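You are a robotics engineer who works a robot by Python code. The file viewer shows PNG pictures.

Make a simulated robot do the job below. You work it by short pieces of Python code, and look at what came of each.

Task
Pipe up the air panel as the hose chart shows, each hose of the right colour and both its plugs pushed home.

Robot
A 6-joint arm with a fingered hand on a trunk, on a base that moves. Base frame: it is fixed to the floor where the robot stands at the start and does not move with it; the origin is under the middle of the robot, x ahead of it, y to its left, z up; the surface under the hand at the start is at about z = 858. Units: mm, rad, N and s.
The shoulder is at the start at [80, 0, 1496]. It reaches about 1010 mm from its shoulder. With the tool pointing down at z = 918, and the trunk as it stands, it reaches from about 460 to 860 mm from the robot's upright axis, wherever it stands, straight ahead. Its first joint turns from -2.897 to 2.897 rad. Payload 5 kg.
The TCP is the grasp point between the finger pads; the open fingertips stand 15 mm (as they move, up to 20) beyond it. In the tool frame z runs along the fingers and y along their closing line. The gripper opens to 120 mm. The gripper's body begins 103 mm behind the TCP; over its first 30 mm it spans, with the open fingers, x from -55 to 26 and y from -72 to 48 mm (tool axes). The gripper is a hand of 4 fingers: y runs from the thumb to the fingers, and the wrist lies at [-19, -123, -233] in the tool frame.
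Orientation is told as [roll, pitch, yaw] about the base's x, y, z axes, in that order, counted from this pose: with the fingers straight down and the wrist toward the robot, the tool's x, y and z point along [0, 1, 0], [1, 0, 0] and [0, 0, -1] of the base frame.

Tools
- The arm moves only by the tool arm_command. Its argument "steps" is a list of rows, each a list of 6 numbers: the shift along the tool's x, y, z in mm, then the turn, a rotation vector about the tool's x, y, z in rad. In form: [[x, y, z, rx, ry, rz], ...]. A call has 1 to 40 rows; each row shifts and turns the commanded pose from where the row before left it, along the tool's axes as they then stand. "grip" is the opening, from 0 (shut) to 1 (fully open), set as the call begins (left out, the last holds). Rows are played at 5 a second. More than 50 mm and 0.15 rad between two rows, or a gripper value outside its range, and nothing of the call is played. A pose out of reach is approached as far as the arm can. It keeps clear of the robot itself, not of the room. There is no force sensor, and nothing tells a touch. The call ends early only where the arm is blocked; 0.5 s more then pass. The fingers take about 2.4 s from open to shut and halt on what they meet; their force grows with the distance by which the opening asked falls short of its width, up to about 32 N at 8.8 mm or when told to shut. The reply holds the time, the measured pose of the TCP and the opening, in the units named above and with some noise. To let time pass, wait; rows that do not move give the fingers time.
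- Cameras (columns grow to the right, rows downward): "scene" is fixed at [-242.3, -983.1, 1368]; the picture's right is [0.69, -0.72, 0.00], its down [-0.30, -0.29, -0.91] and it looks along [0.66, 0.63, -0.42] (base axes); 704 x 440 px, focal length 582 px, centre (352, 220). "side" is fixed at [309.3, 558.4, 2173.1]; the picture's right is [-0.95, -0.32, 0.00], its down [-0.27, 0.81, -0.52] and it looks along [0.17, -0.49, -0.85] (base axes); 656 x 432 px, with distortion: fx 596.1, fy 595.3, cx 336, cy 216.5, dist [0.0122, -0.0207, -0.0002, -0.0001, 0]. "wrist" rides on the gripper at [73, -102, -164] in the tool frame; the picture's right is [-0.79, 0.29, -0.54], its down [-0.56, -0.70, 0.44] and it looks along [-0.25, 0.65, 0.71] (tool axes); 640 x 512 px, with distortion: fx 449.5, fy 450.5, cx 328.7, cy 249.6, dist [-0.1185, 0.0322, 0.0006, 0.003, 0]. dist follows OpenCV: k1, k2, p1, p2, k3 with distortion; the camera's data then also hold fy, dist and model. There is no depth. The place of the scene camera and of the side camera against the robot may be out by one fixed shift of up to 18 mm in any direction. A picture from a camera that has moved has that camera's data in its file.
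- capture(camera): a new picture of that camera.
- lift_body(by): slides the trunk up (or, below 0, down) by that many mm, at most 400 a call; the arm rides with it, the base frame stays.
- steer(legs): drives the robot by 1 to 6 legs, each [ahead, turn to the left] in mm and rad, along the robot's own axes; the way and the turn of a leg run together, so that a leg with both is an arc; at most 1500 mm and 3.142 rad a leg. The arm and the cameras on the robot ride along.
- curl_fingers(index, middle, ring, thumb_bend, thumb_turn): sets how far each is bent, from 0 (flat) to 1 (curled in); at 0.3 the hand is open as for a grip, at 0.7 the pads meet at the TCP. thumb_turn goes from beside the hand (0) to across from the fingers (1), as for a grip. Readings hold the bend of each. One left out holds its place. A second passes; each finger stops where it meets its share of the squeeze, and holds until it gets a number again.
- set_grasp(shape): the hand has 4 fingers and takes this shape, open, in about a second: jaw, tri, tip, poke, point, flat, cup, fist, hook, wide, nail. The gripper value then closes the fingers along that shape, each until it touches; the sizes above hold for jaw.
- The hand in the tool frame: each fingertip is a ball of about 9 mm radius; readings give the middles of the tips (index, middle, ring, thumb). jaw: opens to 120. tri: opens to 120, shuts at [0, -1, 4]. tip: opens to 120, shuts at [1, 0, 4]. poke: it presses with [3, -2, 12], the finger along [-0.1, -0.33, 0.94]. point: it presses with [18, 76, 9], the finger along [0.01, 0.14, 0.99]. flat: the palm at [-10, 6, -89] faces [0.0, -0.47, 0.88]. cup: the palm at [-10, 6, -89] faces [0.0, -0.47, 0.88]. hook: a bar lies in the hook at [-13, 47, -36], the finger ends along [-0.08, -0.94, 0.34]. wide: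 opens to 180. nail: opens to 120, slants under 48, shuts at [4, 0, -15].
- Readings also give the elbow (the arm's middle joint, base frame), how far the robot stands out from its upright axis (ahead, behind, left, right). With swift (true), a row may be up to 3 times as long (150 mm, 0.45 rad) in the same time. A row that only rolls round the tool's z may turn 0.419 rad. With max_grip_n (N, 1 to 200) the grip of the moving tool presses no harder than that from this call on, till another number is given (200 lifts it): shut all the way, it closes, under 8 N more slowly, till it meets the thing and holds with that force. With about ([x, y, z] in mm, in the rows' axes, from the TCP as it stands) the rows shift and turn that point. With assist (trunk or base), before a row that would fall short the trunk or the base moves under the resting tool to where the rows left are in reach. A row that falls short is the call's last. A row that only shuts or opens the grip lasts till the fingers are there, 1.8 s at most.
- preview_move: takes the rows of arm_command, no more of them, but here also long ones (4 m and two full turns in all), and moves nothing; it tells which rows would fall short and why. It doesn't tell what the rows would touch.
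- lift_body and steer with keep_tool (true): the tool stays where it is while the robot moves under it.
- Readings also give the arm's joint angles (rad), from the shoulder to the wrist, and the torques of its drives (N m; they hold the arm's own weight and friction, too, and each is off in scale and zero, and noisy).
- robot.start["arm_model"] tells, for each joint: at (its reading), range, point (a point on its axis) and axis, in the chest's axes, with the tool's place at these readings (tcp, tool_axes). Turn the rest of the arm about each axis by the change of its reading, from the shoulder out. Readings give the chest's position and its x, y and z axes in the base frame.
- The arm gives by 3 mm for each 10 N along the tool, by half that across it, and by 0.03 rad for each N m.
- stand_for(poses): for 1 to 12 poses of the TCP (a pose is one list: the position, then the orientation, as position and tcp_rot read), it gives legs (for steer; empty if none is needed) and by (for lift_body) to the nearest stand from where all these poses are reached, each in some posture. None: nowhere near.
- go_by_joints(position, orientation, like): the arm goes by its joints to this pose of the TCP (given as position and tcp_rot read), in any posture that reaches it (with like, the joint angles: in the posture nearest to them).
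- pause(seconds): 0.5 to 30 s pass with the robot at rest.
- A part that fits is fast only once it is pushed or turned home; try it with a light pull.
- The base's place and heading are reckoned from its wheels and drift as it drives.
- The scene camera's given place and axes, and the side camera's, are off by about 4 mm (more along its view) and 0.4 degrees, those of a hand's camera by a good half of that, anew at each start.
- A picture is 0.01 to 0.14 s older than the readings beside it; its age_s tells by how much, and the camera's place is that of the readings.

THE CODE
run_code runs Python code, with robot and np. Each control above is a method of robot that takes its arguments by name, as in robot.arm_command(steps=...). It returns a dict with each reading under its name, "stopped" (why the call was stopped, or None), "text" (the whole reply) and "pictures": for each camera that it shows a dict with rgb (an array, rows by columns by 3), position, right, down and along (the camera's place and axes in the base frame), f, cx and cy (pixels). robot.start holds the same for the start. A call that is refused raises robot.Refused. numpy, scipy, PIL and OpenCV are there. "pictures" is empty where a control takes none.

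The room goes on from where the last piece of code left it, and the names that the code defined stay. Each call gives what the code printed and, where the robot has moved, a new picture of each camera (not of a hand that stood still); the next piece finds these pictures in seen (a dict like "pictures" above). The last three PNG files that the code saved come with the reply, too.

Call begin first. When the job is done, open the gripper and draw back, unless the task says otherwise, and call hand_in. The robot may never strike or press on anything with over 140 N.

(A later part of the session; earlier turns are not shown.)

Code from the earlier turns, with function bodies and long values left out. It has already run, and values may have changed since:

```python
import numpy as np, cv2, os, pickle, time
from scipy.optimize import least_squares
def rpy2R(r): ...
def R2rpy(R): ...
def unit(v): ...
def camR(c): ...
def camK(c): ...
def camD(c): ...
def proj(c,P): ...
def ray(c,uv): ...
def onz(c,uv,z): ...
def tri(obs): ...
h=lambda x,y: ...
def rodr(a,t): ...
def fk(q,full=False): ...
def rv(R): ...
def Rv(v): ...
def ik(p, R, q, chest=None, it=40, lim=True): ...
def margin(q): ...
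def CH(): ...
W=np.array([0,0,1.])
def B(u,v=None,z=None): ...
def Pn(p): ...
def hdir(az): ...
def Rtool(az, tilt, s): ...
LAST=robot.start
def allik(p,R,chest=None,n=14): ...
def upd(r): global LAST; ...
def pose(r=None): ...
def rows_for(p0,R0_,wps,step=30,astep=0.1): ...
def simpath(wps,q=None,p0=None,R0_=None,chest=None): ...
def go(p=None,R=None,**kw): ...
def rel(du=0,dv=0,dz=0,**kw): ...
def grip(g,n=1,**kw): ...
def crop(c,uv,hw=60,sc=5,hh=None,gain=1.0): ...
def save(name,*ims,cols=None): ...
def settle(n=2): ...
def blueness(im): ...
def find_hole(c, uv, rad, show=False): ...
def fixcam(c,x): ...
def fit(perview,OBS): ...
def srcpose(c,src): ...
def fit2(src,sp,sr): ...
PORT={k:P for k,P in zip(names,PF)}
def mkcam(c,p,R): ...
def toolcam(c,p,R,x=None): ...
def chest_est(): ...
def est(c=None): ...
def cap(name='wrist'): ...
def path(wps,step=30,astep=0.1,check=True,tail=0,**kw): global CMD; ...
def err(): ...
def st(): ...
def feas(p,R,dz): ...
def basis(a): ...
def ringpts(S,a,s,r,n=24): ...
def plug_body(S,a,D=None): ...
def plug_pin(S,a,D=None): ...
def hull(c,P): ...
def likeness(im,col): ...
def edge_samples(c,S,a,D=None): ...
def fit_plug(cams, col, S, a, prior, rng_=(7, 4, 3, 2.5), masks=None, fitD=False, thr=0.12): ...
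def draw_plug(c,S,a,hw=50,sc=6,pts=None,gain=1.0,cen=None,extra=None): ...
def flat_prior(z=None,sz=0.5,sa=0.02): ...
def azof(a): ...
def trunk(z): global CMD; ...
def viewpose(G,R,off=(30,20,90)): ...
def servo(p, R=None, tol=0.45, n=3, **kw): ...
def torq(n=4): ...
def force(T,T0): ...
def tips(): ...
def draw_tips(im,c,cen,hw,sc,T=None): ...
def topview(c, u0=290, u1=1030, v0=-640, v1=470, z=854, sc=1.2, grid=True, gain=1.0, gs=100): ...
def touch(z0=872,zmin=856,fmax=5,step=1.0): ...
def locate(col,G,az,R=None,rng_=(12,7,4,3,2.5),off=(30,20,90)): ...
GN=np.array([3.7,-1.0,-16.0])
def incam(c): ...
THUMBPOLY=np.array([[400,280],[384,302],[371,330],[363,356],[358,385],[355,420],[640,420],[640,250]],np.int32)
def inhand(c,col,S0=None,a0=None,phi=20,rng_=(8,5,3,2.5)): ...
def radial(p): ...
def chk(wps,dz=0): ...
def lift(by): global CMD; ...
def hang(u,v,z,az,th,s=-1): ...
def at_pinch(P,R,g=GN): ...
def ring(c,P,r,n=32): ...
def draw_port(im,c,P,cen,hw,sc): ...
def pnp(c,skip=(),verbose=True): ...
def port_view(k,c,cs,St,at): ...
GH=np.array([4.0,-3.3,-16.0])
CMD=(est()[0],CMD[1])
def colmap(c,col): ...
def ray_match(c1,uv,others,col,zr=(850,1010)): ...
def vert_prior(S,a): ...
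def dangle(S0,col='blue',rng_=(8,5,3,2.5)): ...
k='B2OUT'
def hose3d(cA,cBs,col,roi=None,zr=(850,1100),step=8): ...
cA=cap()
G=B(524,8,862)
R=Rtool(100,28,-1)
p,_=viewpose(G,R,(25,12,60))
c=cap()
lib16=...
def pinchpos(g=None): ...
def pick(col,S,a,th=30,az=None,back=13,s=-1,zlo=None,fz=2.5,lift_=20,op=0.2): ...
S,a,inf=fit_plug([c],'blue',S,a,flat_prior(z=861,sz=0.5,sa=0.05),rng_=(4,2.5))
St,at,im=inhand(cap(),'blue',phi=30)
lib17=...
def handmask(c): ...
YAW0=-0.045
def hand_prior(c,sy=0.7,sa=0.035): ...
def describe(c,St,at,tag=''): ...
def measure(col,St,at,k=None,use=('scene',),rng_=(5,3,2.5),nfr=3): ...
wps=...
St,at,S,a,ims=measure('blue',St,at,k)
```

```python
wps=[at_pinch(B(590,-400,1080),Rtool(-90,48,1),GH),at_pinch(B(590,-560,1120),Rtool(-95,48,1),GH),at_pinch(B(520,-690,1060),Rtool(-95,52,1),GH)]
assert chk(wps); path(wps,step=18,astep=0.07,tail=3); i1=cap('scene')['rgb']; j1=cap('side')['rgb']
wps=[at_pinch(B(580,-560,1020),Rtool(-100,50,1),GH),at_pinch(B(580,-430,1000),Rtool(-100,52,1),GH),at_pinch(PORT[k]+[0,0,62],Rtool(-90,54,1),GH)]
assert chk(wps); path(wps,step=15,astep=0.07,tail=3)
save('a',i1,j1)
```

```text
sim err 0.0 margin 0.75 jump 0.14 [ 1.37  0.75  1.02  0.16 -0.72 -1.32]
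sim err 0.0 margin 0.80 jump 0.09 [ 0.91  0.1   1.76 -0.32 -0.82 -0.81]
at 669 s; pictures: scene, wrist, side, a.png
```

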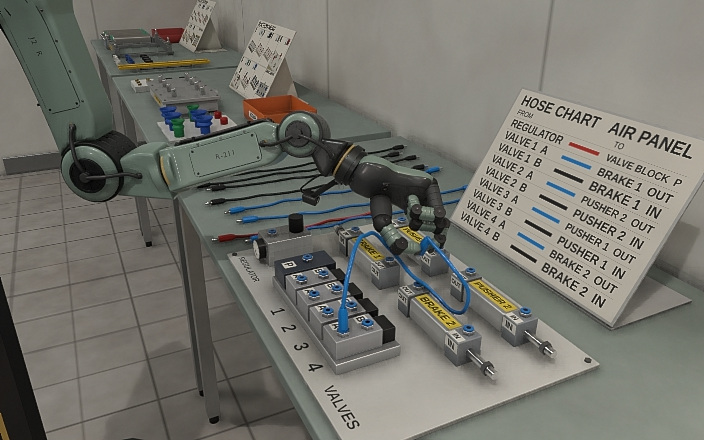

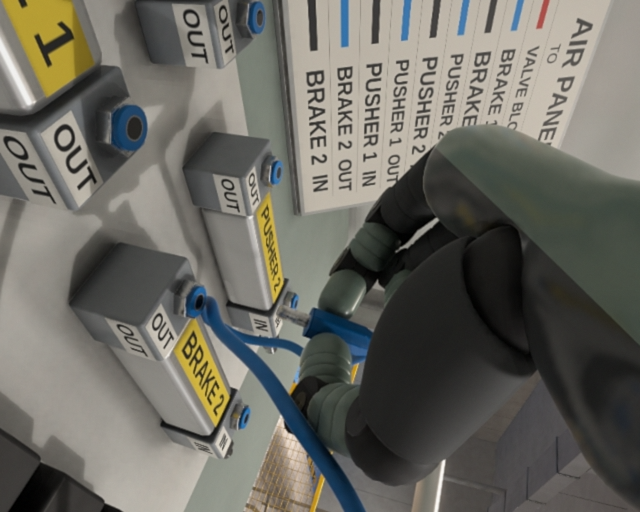

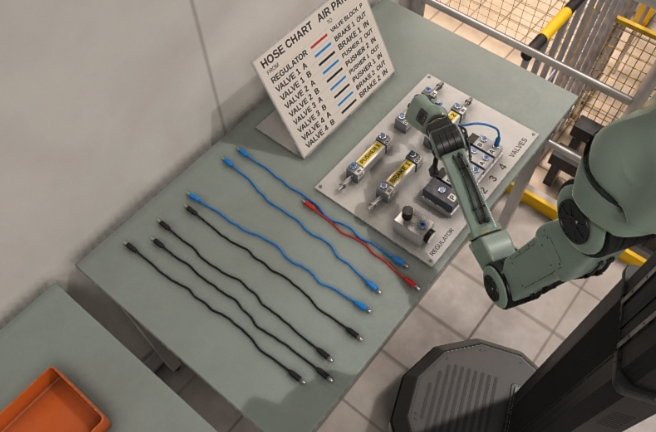

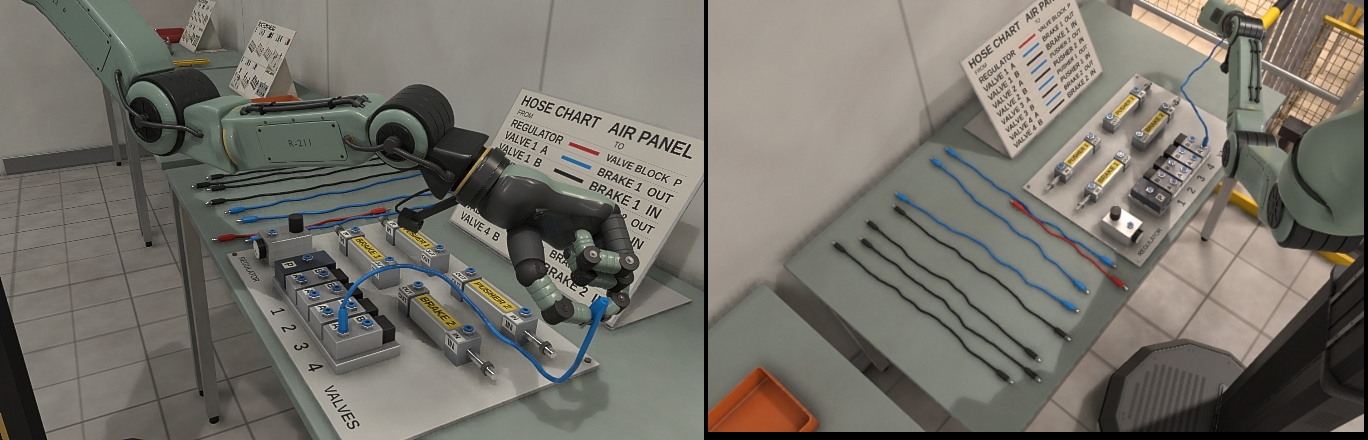

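```python
St,at,S,a,ims=measure('blue',St,at,k)
d=PORT[k]+[0,0,3]-(S+a*14); go(CMD[0]+d,step=8,tail=2)
St,at,S,a,ims2=measure('blue',St,at,k); save('a',*ims,*ims2,cols=3)
```

```text
meas n[36, 29] rms0.44 dtip[-0.   0.5  0.4] S [ 12.05  -2.29 -10.52] phi 16.8 yaw -2.5 grip 9.6 off [-0.91 -0.01  3.02] w 7.8
   tip-port [ 2.12  6.   40.26] axis [-0.04  0.33 -0.94]
meas n[38, 29] rms0.45 dtip[-0.1  0.3  0.4] S [ 11.95  -2.26 -10.17] phi 17.8 yaw -2.5 grip 9.7 off [-1.02  0.02  3.19] w 7.8
   tip-port [-0.65 -0.78  3.27] axis [-0.04  0.32 -0.95]
at 671 s; pictures: scene, wrist, side, a.png
```

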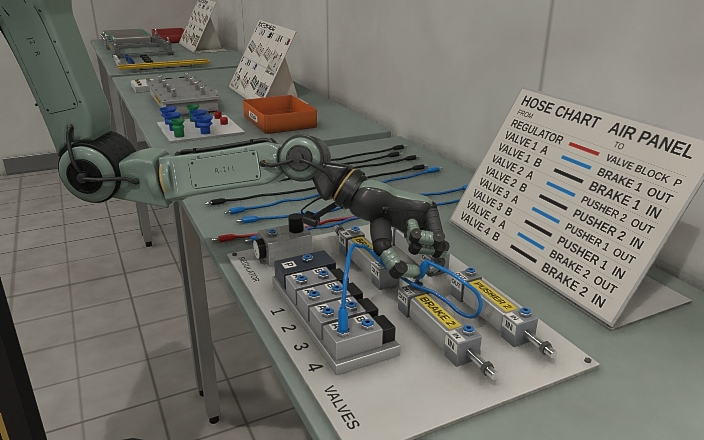

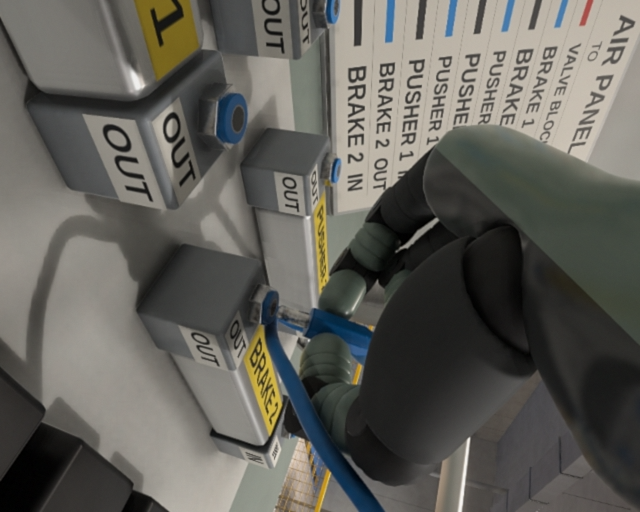

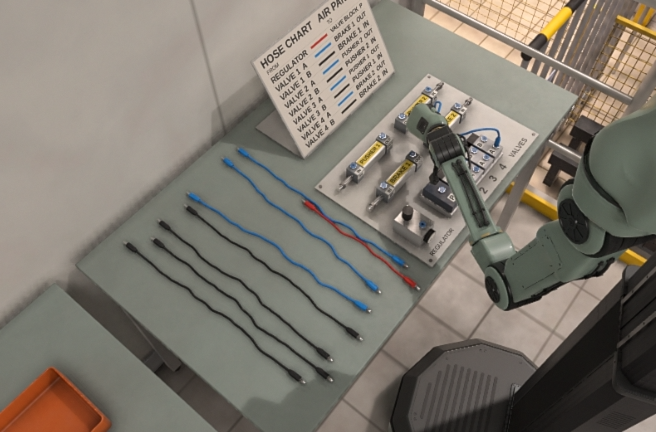

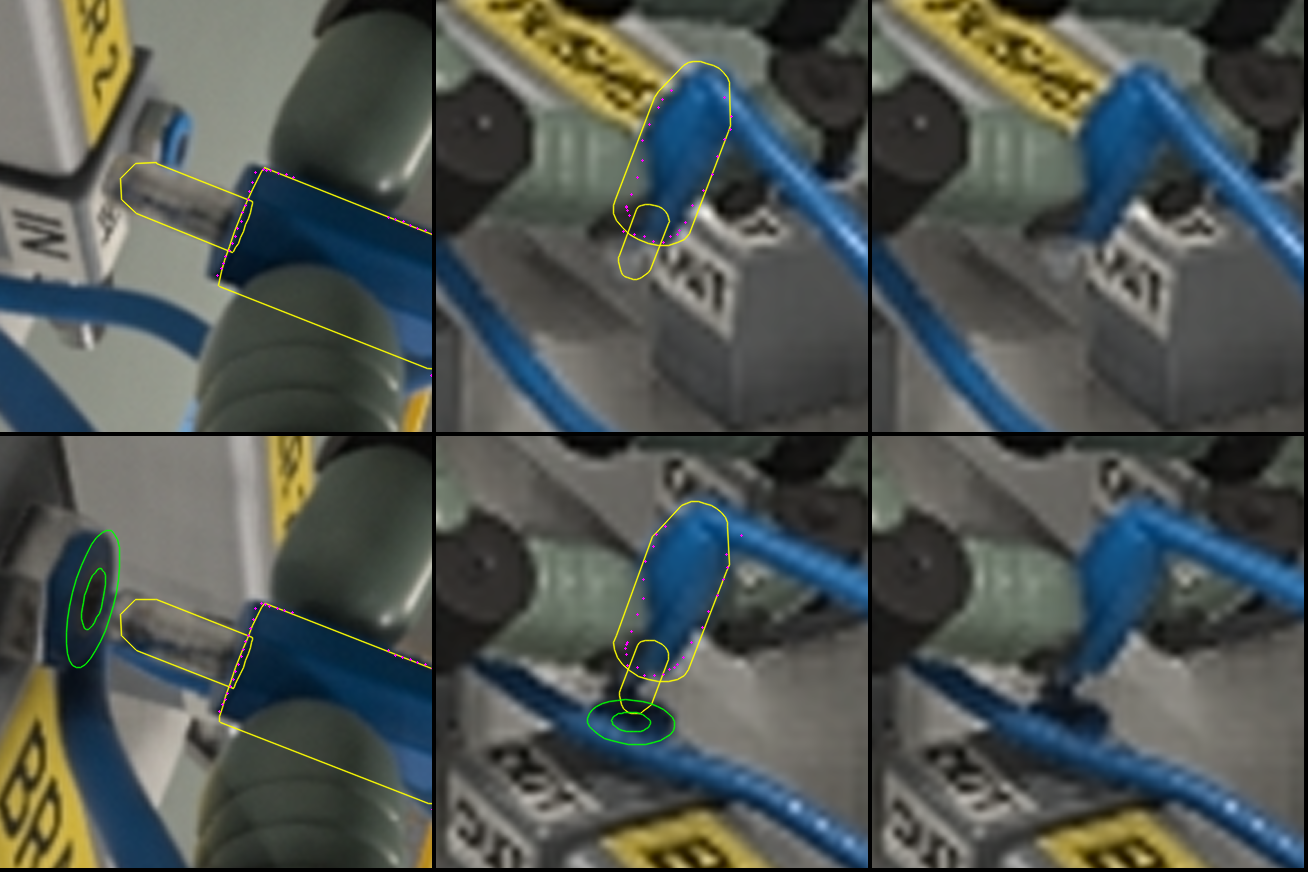

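```python
lib18 = r'''
def tipnow(St,at): p,R=est(); return p+R@(St+at*14)
def seat(k,St,at,zmax=-3.5,fz=3.0):
    # nose centre over the hole, then down
    p,R=est(); a=R@at; nose=lambda:tipnow(St,at)-a*2.9
    for i in range(2):
        e=PORT[k]+[0,0,5.0]-nose()
        if np.linalg.norm(e[:2])>0.5 or abs(e[2])>1: go(CMD[0]+e,check=False,tail=1,step=5)
    T0=torq(5)
    for i in range(9):
        e=Pn(PORT[k]-nose()); go(CMD[0]+B(*(0.4*np.clip(e[:2],-1,1)),-1.2),check=False); f=force(torq(3),T0); e=Pn(nose()-PORT[k]); e[2]-=2.9
        print('  seat',e,'F',f)
        if f[2]>fz or e[2]<zmax: break
    return T0,f,e[2]
'''
open('lib18.py','w').write(lib18); exec(lib18)
R=Rtool(-90,59,1); tp=St+at*14; go(tipnow(St,at)+[0,0,1]+(CMD[0]-est()[0])-R@tp,R,astep=0.03,tail=1)
T0,f,z=seat(k,St,at)
c=cap(); cs=cap('scene'); save('a',crop(c,(300,322),52,5),crop(cs,proj(cs,PORT[k]+[0,0,12])[0],26,10))
```

```text
seat [ 1.14 -0.32  0.17] F [0.03 0.6  0.02]
  seat [ 1.07 -0.26 -0.01] F [ 1.4  -1.58  1.74]
  seat [ 1.41 -0.57  0.33] F [ 1.66 -1.84  3.84]
at 679 s; pictures: scene, wrist, side, a.png
```

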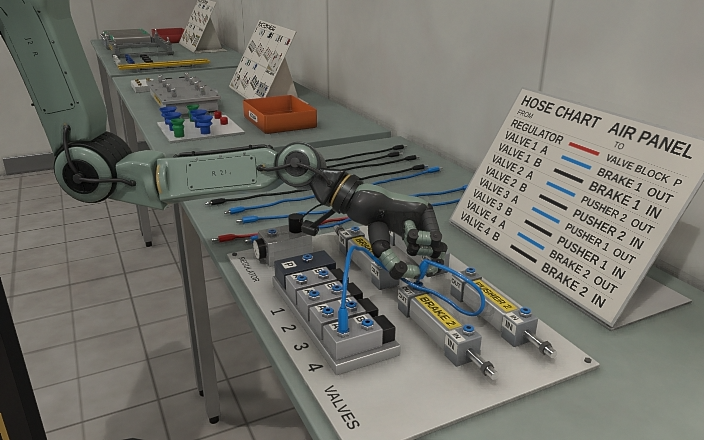

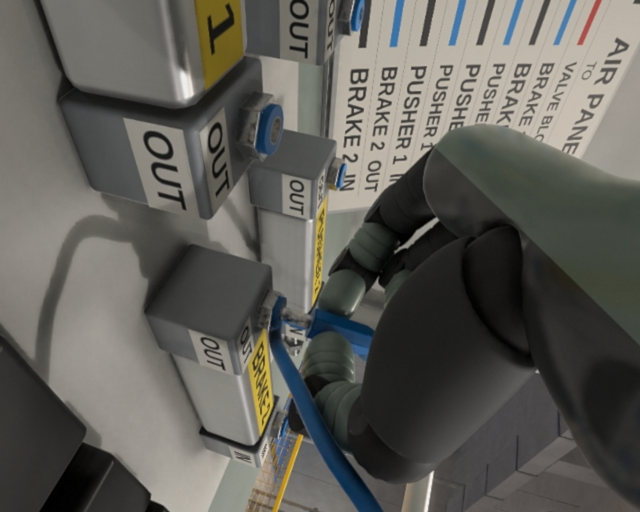

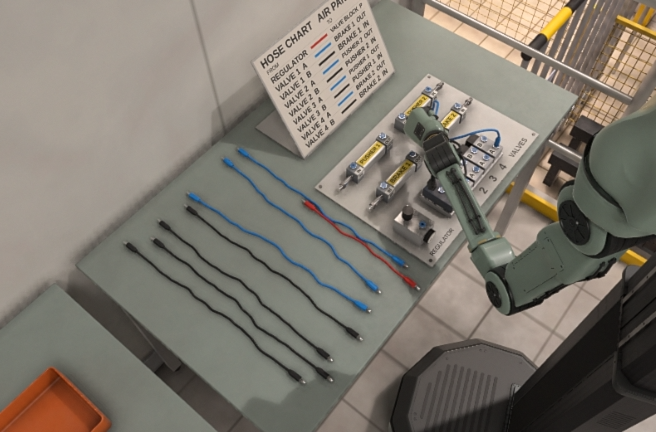

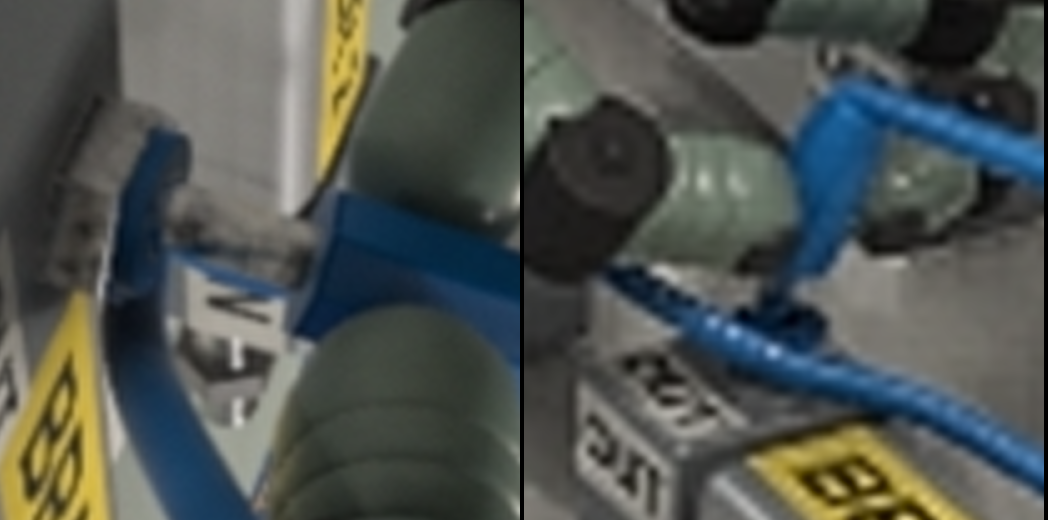

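```python
def rep(tag): 
    f=force(torq(3),T0); print(tag,'pinch-port',Pn(pinchpos(GH)-PORT[k]),'F',f); return f
ims=[]
for i in range(4):
    go(CMD[0]+B(0.45*f[0],0.45*f[1],np.clip(0.4*(f[2]-4.5),-1,0.5)),check=False); f=rep('c')
ims.append(crop(cap(),(300,322),52,4))
for i in range(7):
    go(CMD[0]+B(0.3*f[0],1.3,np.clip(0.4*(f[2]-5),-1.5,0.5)),check=False); f=rep('p')
    if i%2==0: ims.append(crop(cap(),(300,322),52,4))
cs=cap('scene'); save('a',*ims,crop(cs,proj(cs,PORT[k]+[0,0,12])[0],26,8),cols=3)
```

```text
c pinch-port [ 1.01 -2.48 23.08] F [ 0.49 -0.53  4.32]
c pinch-port [ 1.01 -2.14 22.13] F [ 0.92 -0.8   3.54]
c pinch-port [ 1.58 -2.49 22.2 ] F [ 0.85 -0.84  3.23]
c pinch-port [ 0.96 -4.   22.12] F [-0.28  0.26  3.69]
p pinch-port [ 1.57 -2.86 21.98] F [ 1.58 -1.72  4.85]
p pinch-port [ 2.3  -1.54 21.75] F [ 2.33 -3.25  4.45]
p pinch-port [ 2.79 -0.96 22.07] F [ 1.77 -3.67  4.94]
p pinch-port [ 3.25  0.27 21.88] F [ 1.45 -3.9   5.03]
p pinch-port [ 4.2   1.1  22.41] F [ 1.29 -3.82  4.78]
p pinch-port [ 3.67  3.08 22.05] F [ 0.34 -2.98  4.89]
p pinch-port [ 4.14  3.7  21.63] F [ 1.37 -5.19  4.61]
at 693 s; pictures: scene, wrist, side, a.png
```

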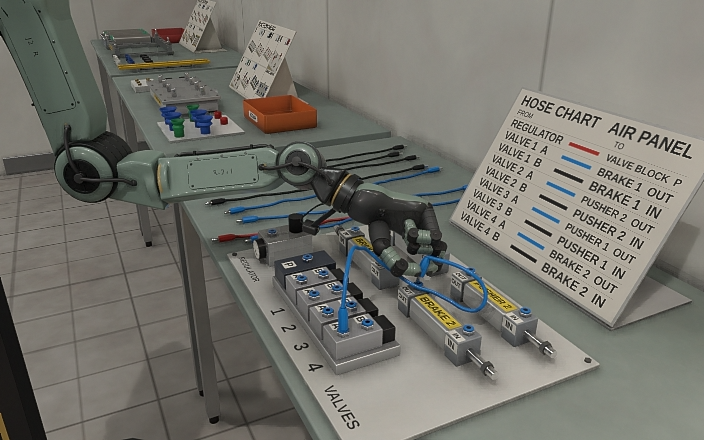

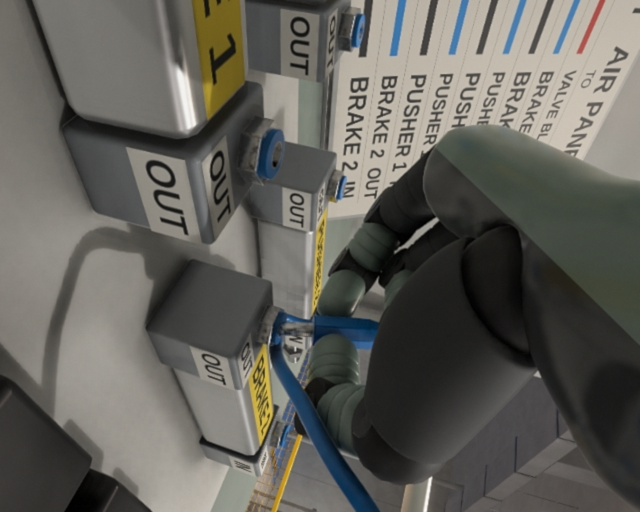

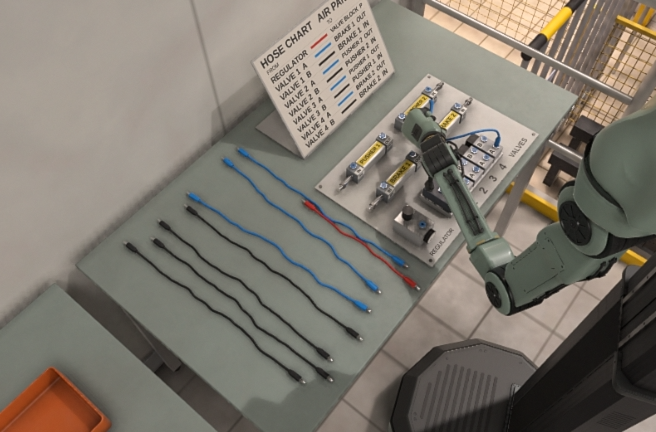

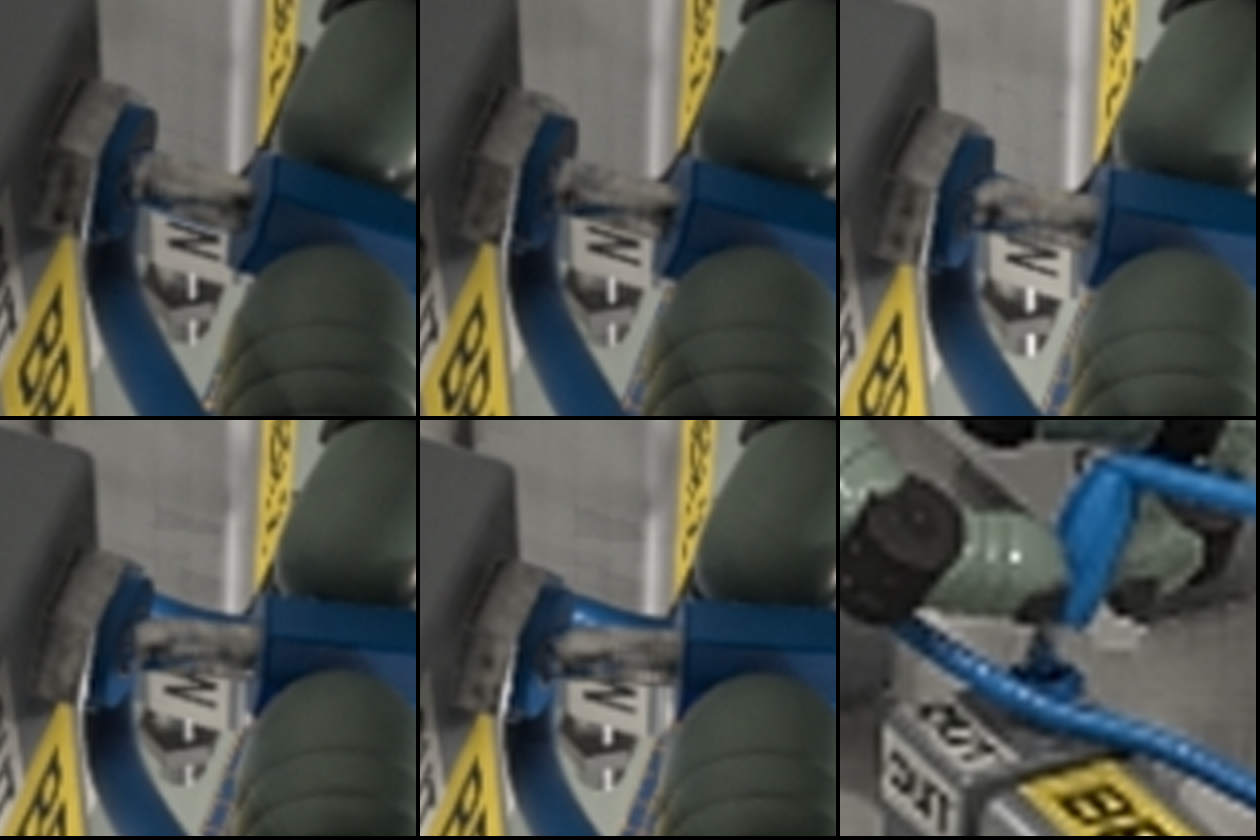

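```python
pr,mid=hand_prior(cap()); GC=St+at*((mid-St)@at); print(GC)
ims=[]
for i in range(10):
    e=Pn(PORT[k]-pinchpos(GC))
    go(CMD[0]+B(*np.clip(0.7*e[:2],-1.8,1.8),np.clip(0.4*(f[2]-7),-1.8,0.3)),check=False); f=force(torq(3),T0); e=Pn(pinchpos(GC)-PORT[k]); print(e,'F',f)
    if i%2==1: ims.append(crop(cap(),(300,322),52,4))
    if e[2]<14.5 and f[2]>5.5: break
cs=cap('scene'); save('a',*ims,crop(cs,proj(cs,PORT[k]+[0,0,12])[0],26,8),cols=3)
```

```text
[  1.72  -1.79 -13.45]
[ 5.24  0.31 23.06] F [ 2.1  -4.47  5.12]
[ 3.24  0.79 21.35] F [ 2.96 -3.59  6.65]
[ 1.85  0.22 22.86] F [ 4.67 -4.27  4.91]
[ 0.15  0.43 20.99] F [ 2.1  -1.3   6.73]
[ 0.15  0.43 20.99] F [ 2.33 -1.53  6.74]
[ 0.12  0.5  20.11] F [ 2.44 -1.54  5.99]
[ 0.12  0.5  20.11] F [ 2.4  -0.46  6.53]
[-0.35  0.26 19.6 ] F [ 4.38 -2.93  5.35]
[ 0.34 -0.07 19.11] F [ 3.83 -1.77  7.14]
[-0.49 -0.08 19.02] F [ 3.43 -1.12  6.6 ]
at 707 s; pictures: scene, wrist, side, a.png
```

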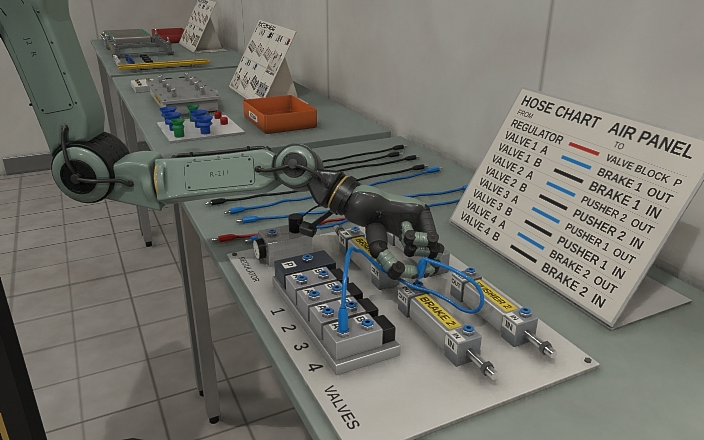

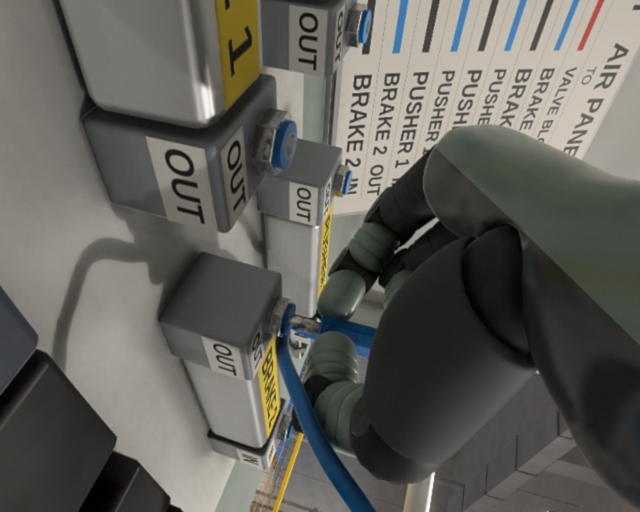

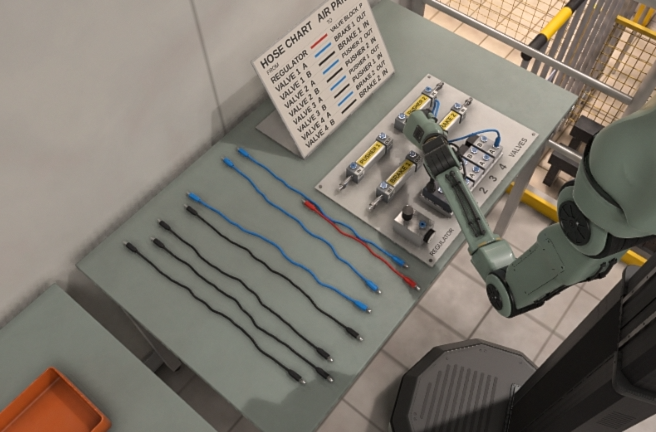

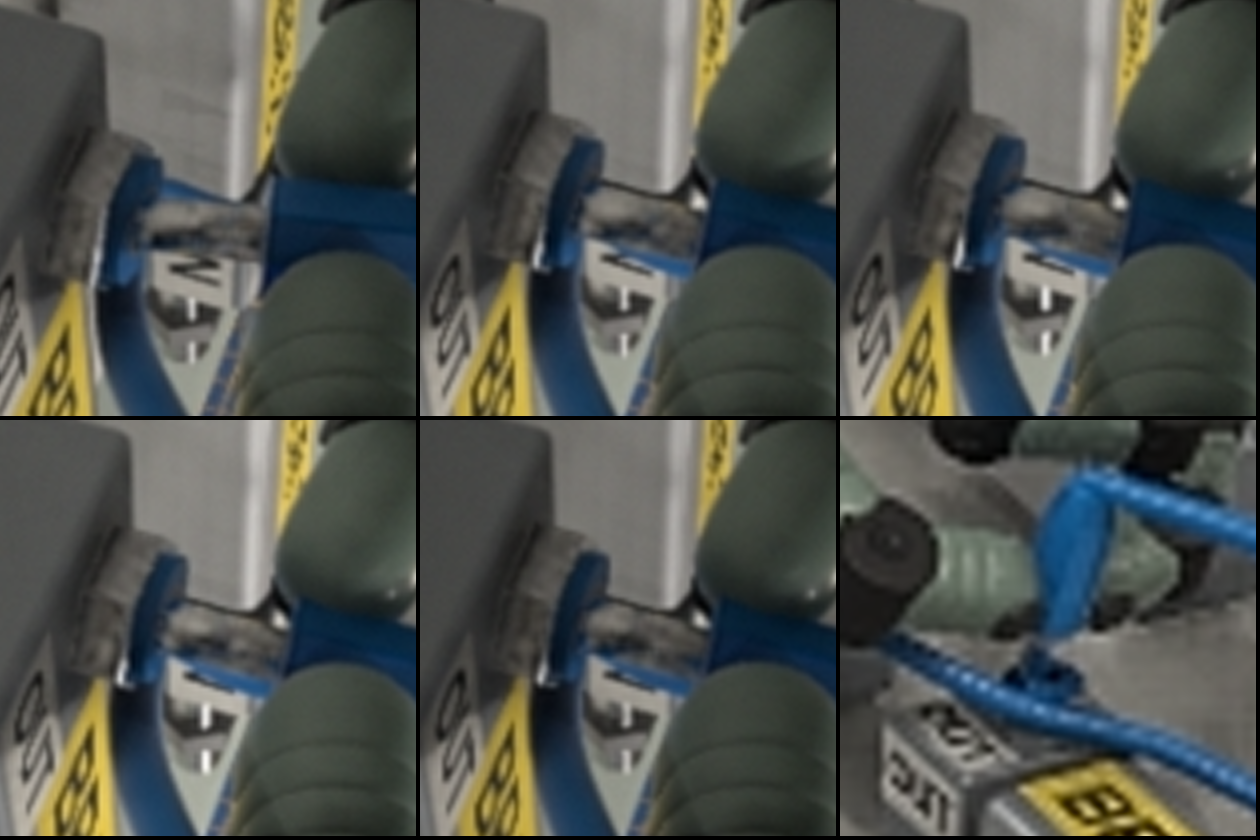

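```python
rel(dz=8,step=4,check=False); rel(dz=25,step=8,tail=2); CMD=(est()[0],CMD[1])
def capavg(nm,n=6):
    c=cap(nm); c['rgb']=np.mean([c['rgb']]+[cap(nm)['rgb'] for i in range(n-1)],0).round().astype(np.uint8); return c
c=pnp(capavg('wrist',3)); cs=capavg('scene'); print(LAST['gripper_width'],*tips())
G=pinchpos(GH); cen=proj(cs,G-W*5)[0]; print(cen)
save('a',crop(c,(322,328),52,6),crop(cs,cen,26,12))
```

```text
pnp ['B1OUT', 'B2OUT'] shift [-0.28  0.34 -0.43] res 0.11
5.1 [  3.8  10.4 -13.9] [  1.8 -14.8 -15.5]
[416.31 258.75]
at 709 s; pictures: scene, wrist, side, a.png
```

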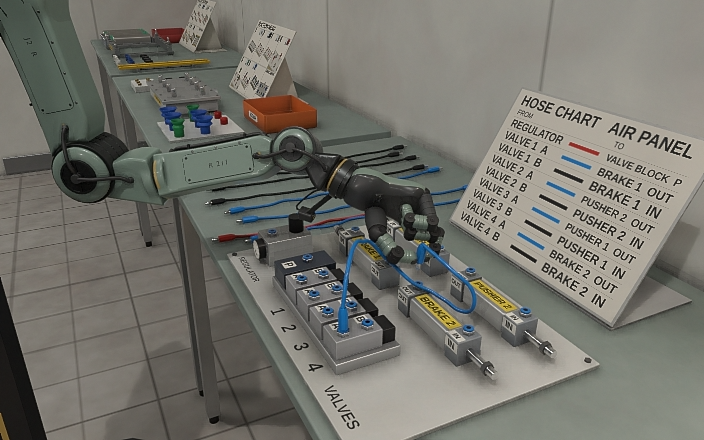

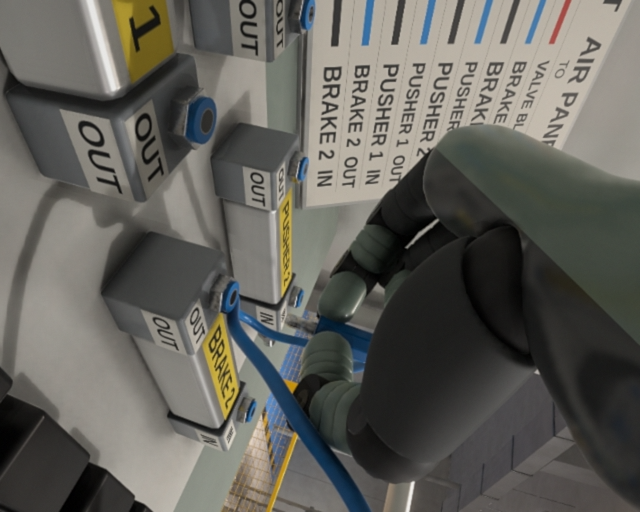

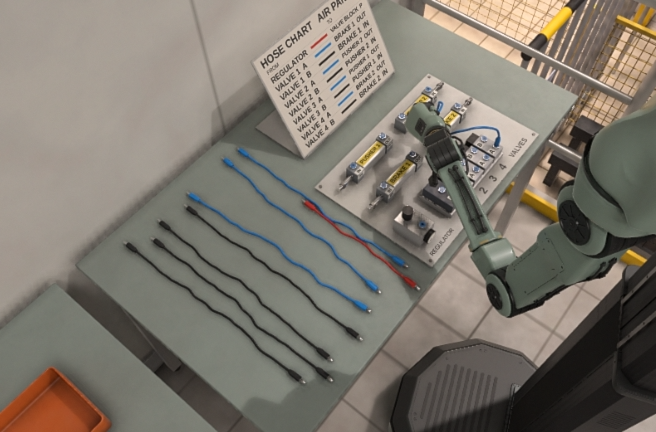

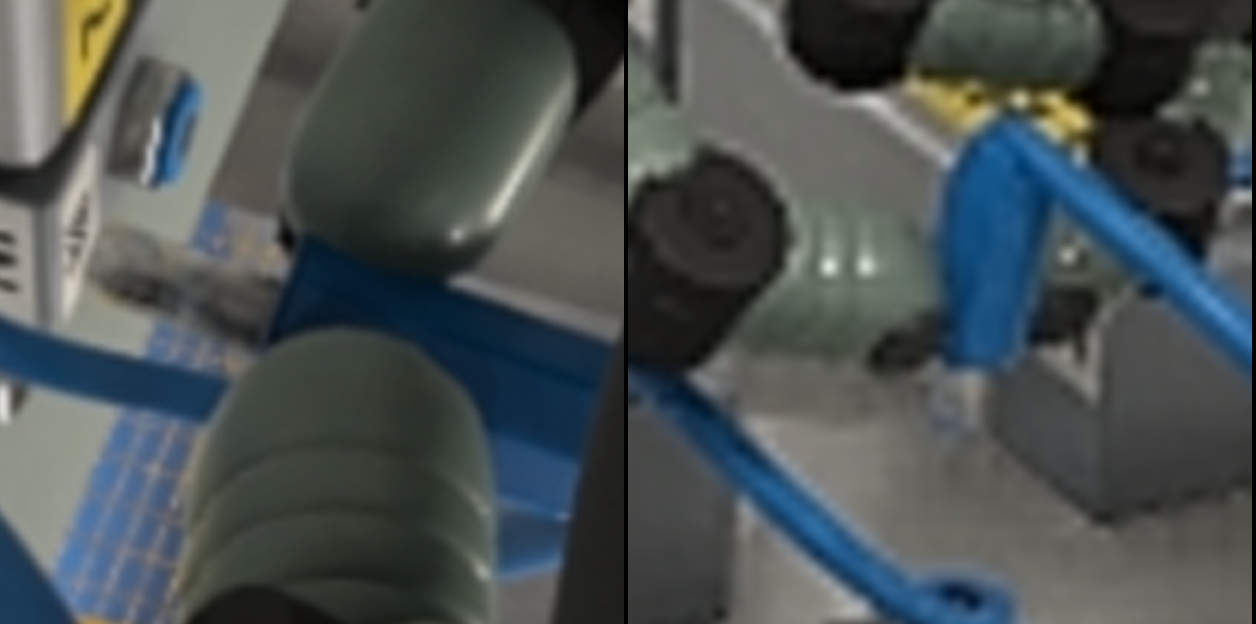

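```python
lib19 = r'''
def capavg(nm,n=6):
    c=cap(nm); c['rgb']=np.mean([c['rgb']]+[cap(nm)['rgb'] for i in range(n-1)],0).round().astype(np.uint8); return c
def manual(c,pts,lines=(),S0=None,a0=-W):
    # pts: (cam,s,uv): the axis point s mm ahead of the shoulder is seen at uv ; lines: (cam,uv) somewhere on the axis
    e1,e2=basis(a0); S0=c['est'][0] if S0 is None else S0
    def un(x): return S0+x[:3],unit(a0+e1*x[3]+e2*x[4])
    def res(x):
        S,a=un(x); out=[]
        for cm,s,uv in pts: out+=list(proj(cm,S+a*s)[0]-uv)
        for cm,uv in lines:
            A,B_=proj(cm,[S,S-a*30]); d=unit(B_-A); out.append(d[0]*(uv[1]-A[1])-d[1]*(uv[0]-A[0]))
        return np.r_[out,x[3:]*0.1]
    s=least_squares(res,np.zeros(5)); S,a=un(s.x); p,R=c['est']; print('res',s.fun[:-2].round(1))
    St,at=R.T@(S-p),R.T@a; describe(c,St,at,'manual'); return St,at,S,a
'''
open('lib19.py','w').write(lib19); exec(lib19)
St,at,S,a=manual(c,[(c,14,(285.3,319)),(cs,14,(417.6,268.8)),(cs,-32,(422.6,244.2)),(c,0,(315.6,327.5))],[(c,(370,350))])
print('tip-port',Pn(S+a*14-PORT[k]),Pn(a))
St2,at2,S2,a2,ims=measure('blue',St,at,k)
save('a',draw_plug(c,S,a,52,4,cen=(322,328)),draw_plug(cs,S,a,26,8,cen=cen),*ims[:2])
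```

```text
res [ 0.2 -1.1 -0.1  0.5 -0.2  0.5 -0.1  1.6  0.7]
manual S [ 7.67 -1.63 -7.28] phi 21.6 yaw -1.2 grip 7.2 off [-1.86 -0.18  4.7 ] w 5.1
tip-port [-2.35 -0.21 26.18] [-0.02  0.16 -0.99]
meas n[26, 31] rms0.37 dtip[ 0.  -0.2 -0.1] S [ 7.32 -2.12 -7.62] phi 20.6 yaw -2.3 grip 6.7 off [-1.77 -0.54  4.66] w 5.1
   tip-port [-3.1   0.12 26.71] axis [-0.04  0.18 -0.98]
at 709 s; pictures: a.png
```

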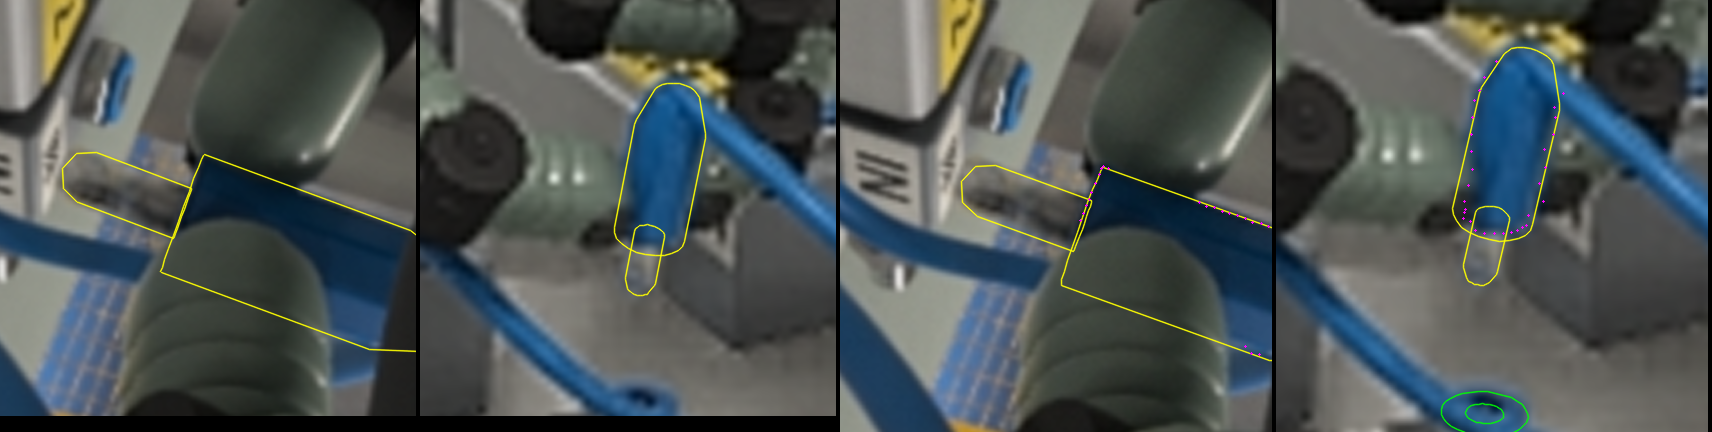

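```python
lib20 = r'''
def upright(az,at,tmax=90):
    phi=np.degrees(np.arctan2(at[2],at[0])); t=min(tmax,90-phi); R=Rtool(az,t,1)
    yaw=np.arcsin(at[1]); return Rv(hdir(az)*(-yaw)*np.sign(np.cross(hdir(az),-W)@R[:,1]))@R if abs(yaw)<0.2 else R
def tip_to(P,St,at,R=None,**kw):
    R=CMD[1] if R is None else R
    return go(np.array(P)-R@(St+at*14)+(CMD[0]-est()[0]),R,**kw)
def feed(k,St,at,depth=9.0,fmax=7,n=14,verbose=True):
    T0=torq(5); log=[]
    for i in range(n):
        e=Pn(PORT[k]-tipnow(St,at)); g=0.4 if e[2]<1 else 0
        go(CMD[0]+B(*(g*np.clip(e[:2],-1,1)),-1.6),check=False); f=force(torq(2),T0); z=(tipnow(St,at)-PORT[k])[2]; log.append('%.1f:%.1f'%(z,f[2]))
        if z<-depth and f[2]>3.5: break
        if f[2]>(fmax if z<-3.5 else 4.5): break
    print('feed z:F',' '.join(log),'last F',f,'xy',Pn(tipnow(St,at)-PORT[k])[:2])
    return z,f,T0
'''
open('lib20.py','w').write(lib20); exec(lib20)
grip(0,max_grip_n=22)
R=upright(-107,at); print(Pn(R@at))
tip_to(PORT[k]+[0,0,22],St,at,R,astep=0.05,tail=2)
St,at,S,a,ims=measure('blue',St,at,k)
R=upright(-107,at); tip_to(PORT[k]+[0,0,4],St,at,R,step=6,tail=2)
St,at,S,a,ims2=measure('blue',St,at,k); save('a',*ims,*ims2,cols=3); print('cam',Pn(cap()['position']))
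```

```text
[ 0. -0. -1.]
meas n[25, 31] rms0.32 dtip[0.1 0.3 0.2] S [ 7.16 -2.25 -7.75] phi 20.1 yaw -3.2 grip 6.7 off [-2.   -0.27  5.41] w 4.4
   tip-port [-1.28  0.97 22.52] axis [-0.03  0.04 -1.  ]
meas n[24, 31] rms0.26 dtip[0.  0.1 0.1] S [ 7.18 -2.33 -7.82] phi 20.5 yaw -2.9 grip 6.8 off [-2.   -0.38  5.28] w 4.4
   tip-port [0.61 0.19 4.6 ] axis [ 0.01 -0.   -1.  ]
cam [ 503.31 -162.41  912.65]
at 712 s; pictures: scene, wrist, side, a.png
```

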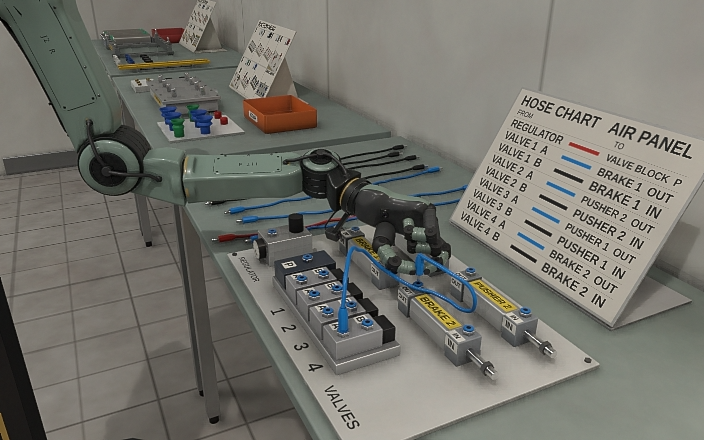

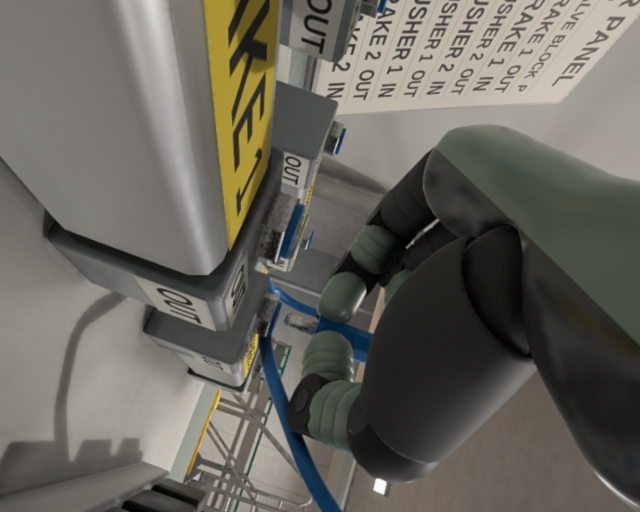

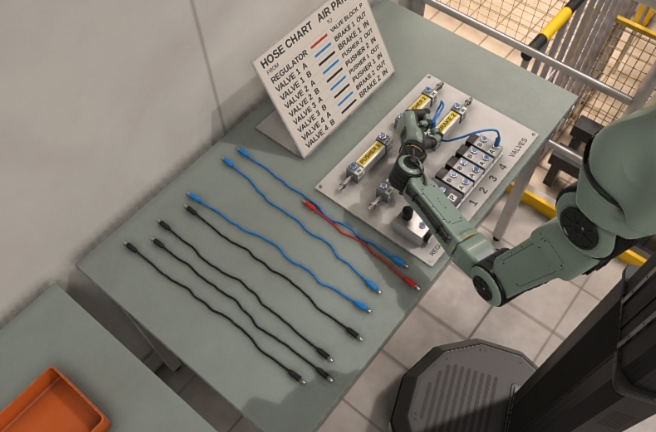

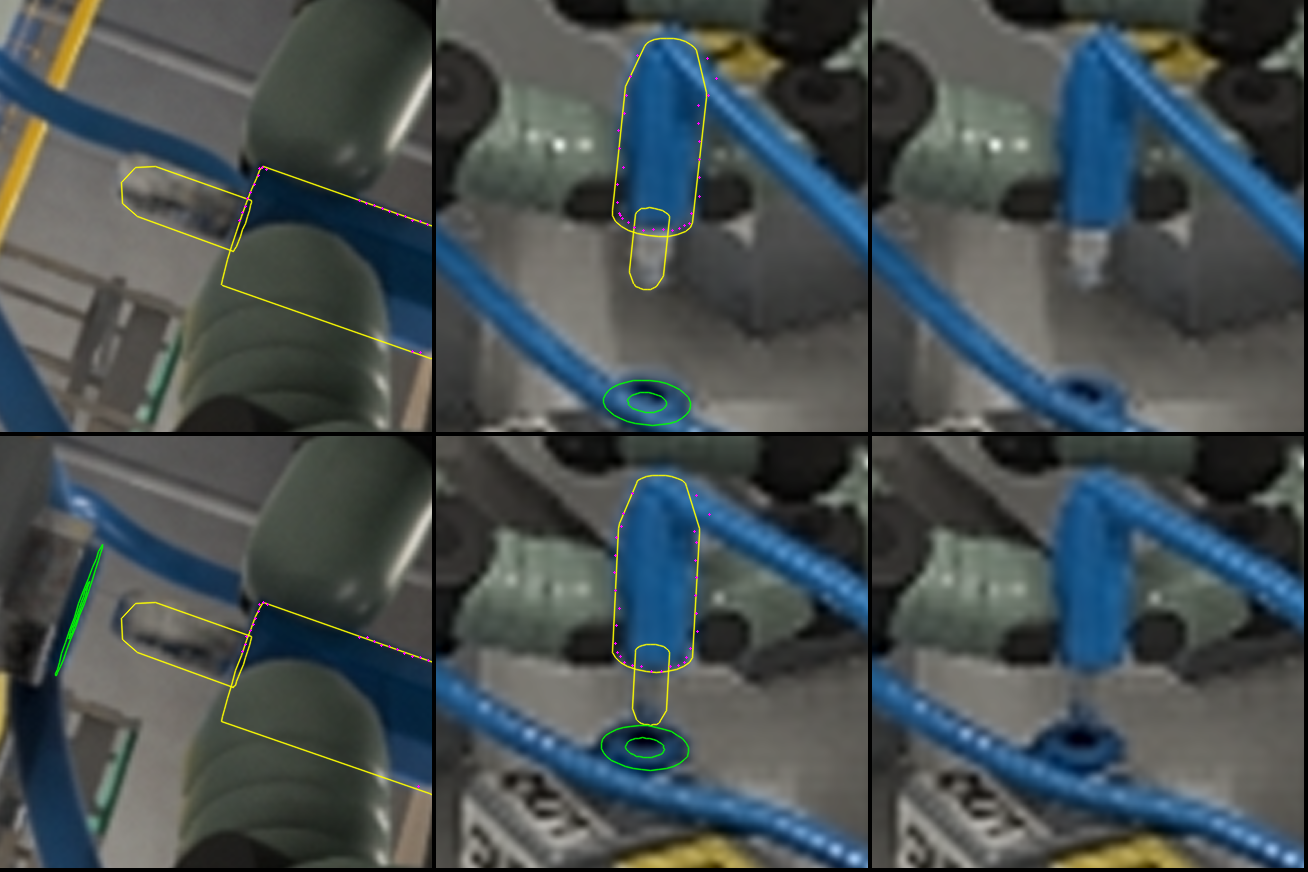

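```python
z,f,T0=feed(k,St,at)
c=cap(); cs=capavg('scene',3); save('a',crop(c,(300,322),52,4),crop(cs,proj(cs,PORT[k]+[0,0,12])[0],26,8))
```

```text
feed z:F 3.6:-0.1 1.9:0.0 -0.3:0.1 -2.0:1.8 -2.9:1.8 -3.8:2.8 -4.0:3.7 -6.4:2.7 -7.0:4.5 -8.4:6.5 -9.8:7.4 last F [-1.92 -0.74  7.38] xy [0.39 0.52]
at 727 s; pictures: scene, wrist, side, a.png
```

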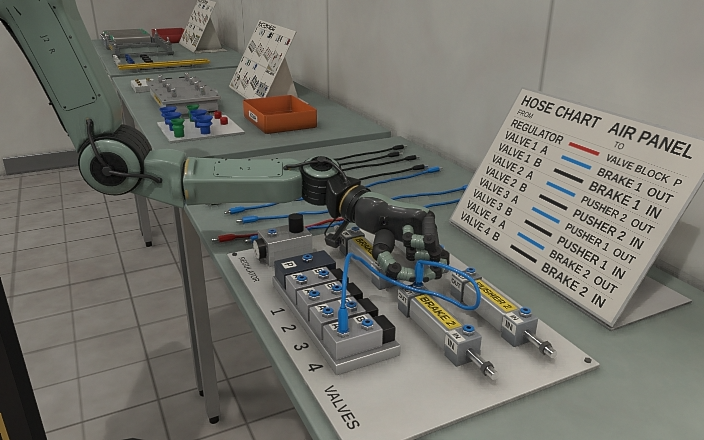

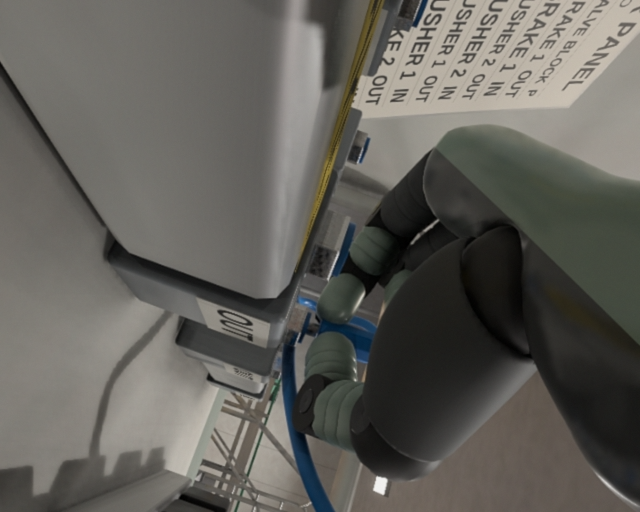

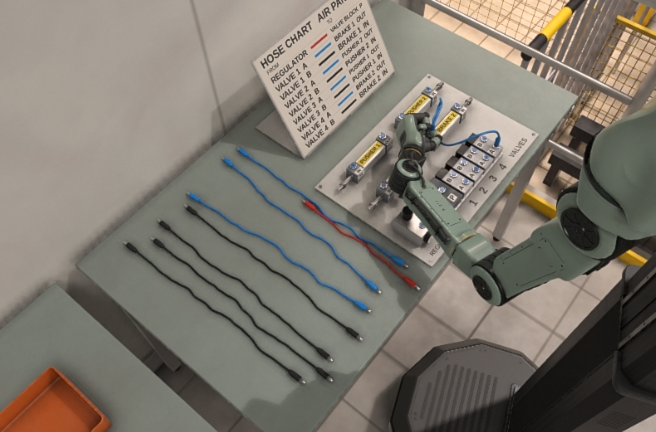

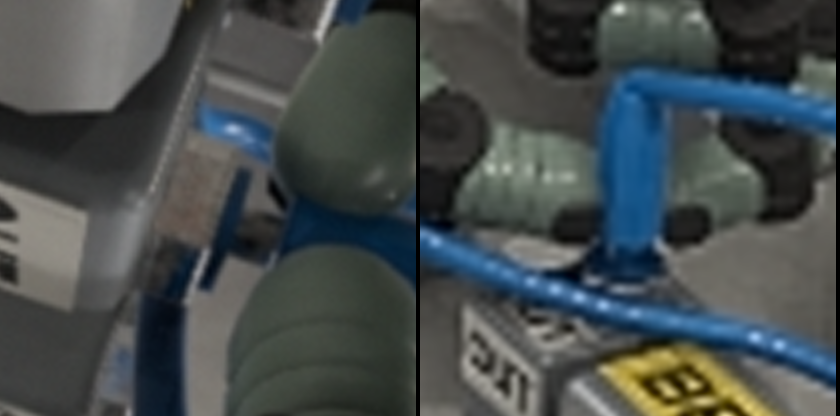

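```python
lib21 = r'''
def resync():
    global CMD
    settle(1); p,R=est(); CMD=(p,CMD[1])
def unload(T0,lim=2.0,n=8):
    for i in range(n):
        f=force(torq(2),T0)
        if abs(f[2])<lim: break
        rel(dz=float(np.clip(f[2]*0.55,-3,4)),check=False)
    return f
def gap_view(k,c=None):
    c=c or cap(); return draw_plug(c,PORT[k],-W,52,4,cen=proj(c,PORT[k]+[0,0,12])[0])
def home(k,az,t=55,hz=24.0,op=0.19,fend=15):
    if LAST['gripper_width']<15: grip(op,max_grip_n=200); settle(1)
    resync(); R=Rtool(az,t,1); Pp=PORT[k]+[0,0,hz]-hdir(az)*0.7
    cur=pinchpos(GH); go(np.r_[cur[:2],Pp[2]]-CMD[1]@GH,step=6,check=False)
    servo(Pp-R@GH,R,step=5,astep=0.05); T0=torq(5); ims=[gap_view(k)]
    grip(0,max_grip_n=200); settle(2); z0=pinchpos(GH)[2]; log=[]; fp=0; click=False
    for i in range(14):
        rel(dz=-1.5,check=False); f=force(torq(3),T0); d=z0-pinchpos(GH)[2]; log.append('%.1f:%.1f'%(d,f[2]))
        if f[2]<fp-1 and fp>6: click=True
        fp=max(fp,f[2])
        if (d>4.5 and f[2]>fend-2) or f[2]>fend+3 or d>11: break
    print('push travel:F',' '.join(log),'click' if click else '')
    unload(T0,3); z1=pinchpos(GH)[2]
    for i in range(7):
        rel(dz=1.5,check=False); f=force(torq(3),T0)
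        if f[2]<-4.5: break
    print('pull F %.1f rise %.1f'%(f[2],pinchpos(GH)[2]-z1)); ims.append(gap_view(k))
    unload(T0); grip(op,max_grip_n=200); settle(1); resync(); ims.append(gap_view(k))
    return ims
'''
open('lib21.py','w').write(lib21); exec(lib21)
unload(T0)
ims=home(k,-100,55); cs=capavg('scene',3); save('a',*ims,crop(cs,proj(cs,PORT[k]+[0,0,12])[0],26,8))
```

```text
push travel:F -0.1:1.6 0.2:4.7 0.8:6.4 0.5:7.7 1.1:9.7 1.4:11.5 2.4:15.4 3.0:15.3 3.2:17.0 3.9:18.6 
pull F -5.9 rise 2.7
at 765 s; pictures: scene, wrist, side, a.png
```

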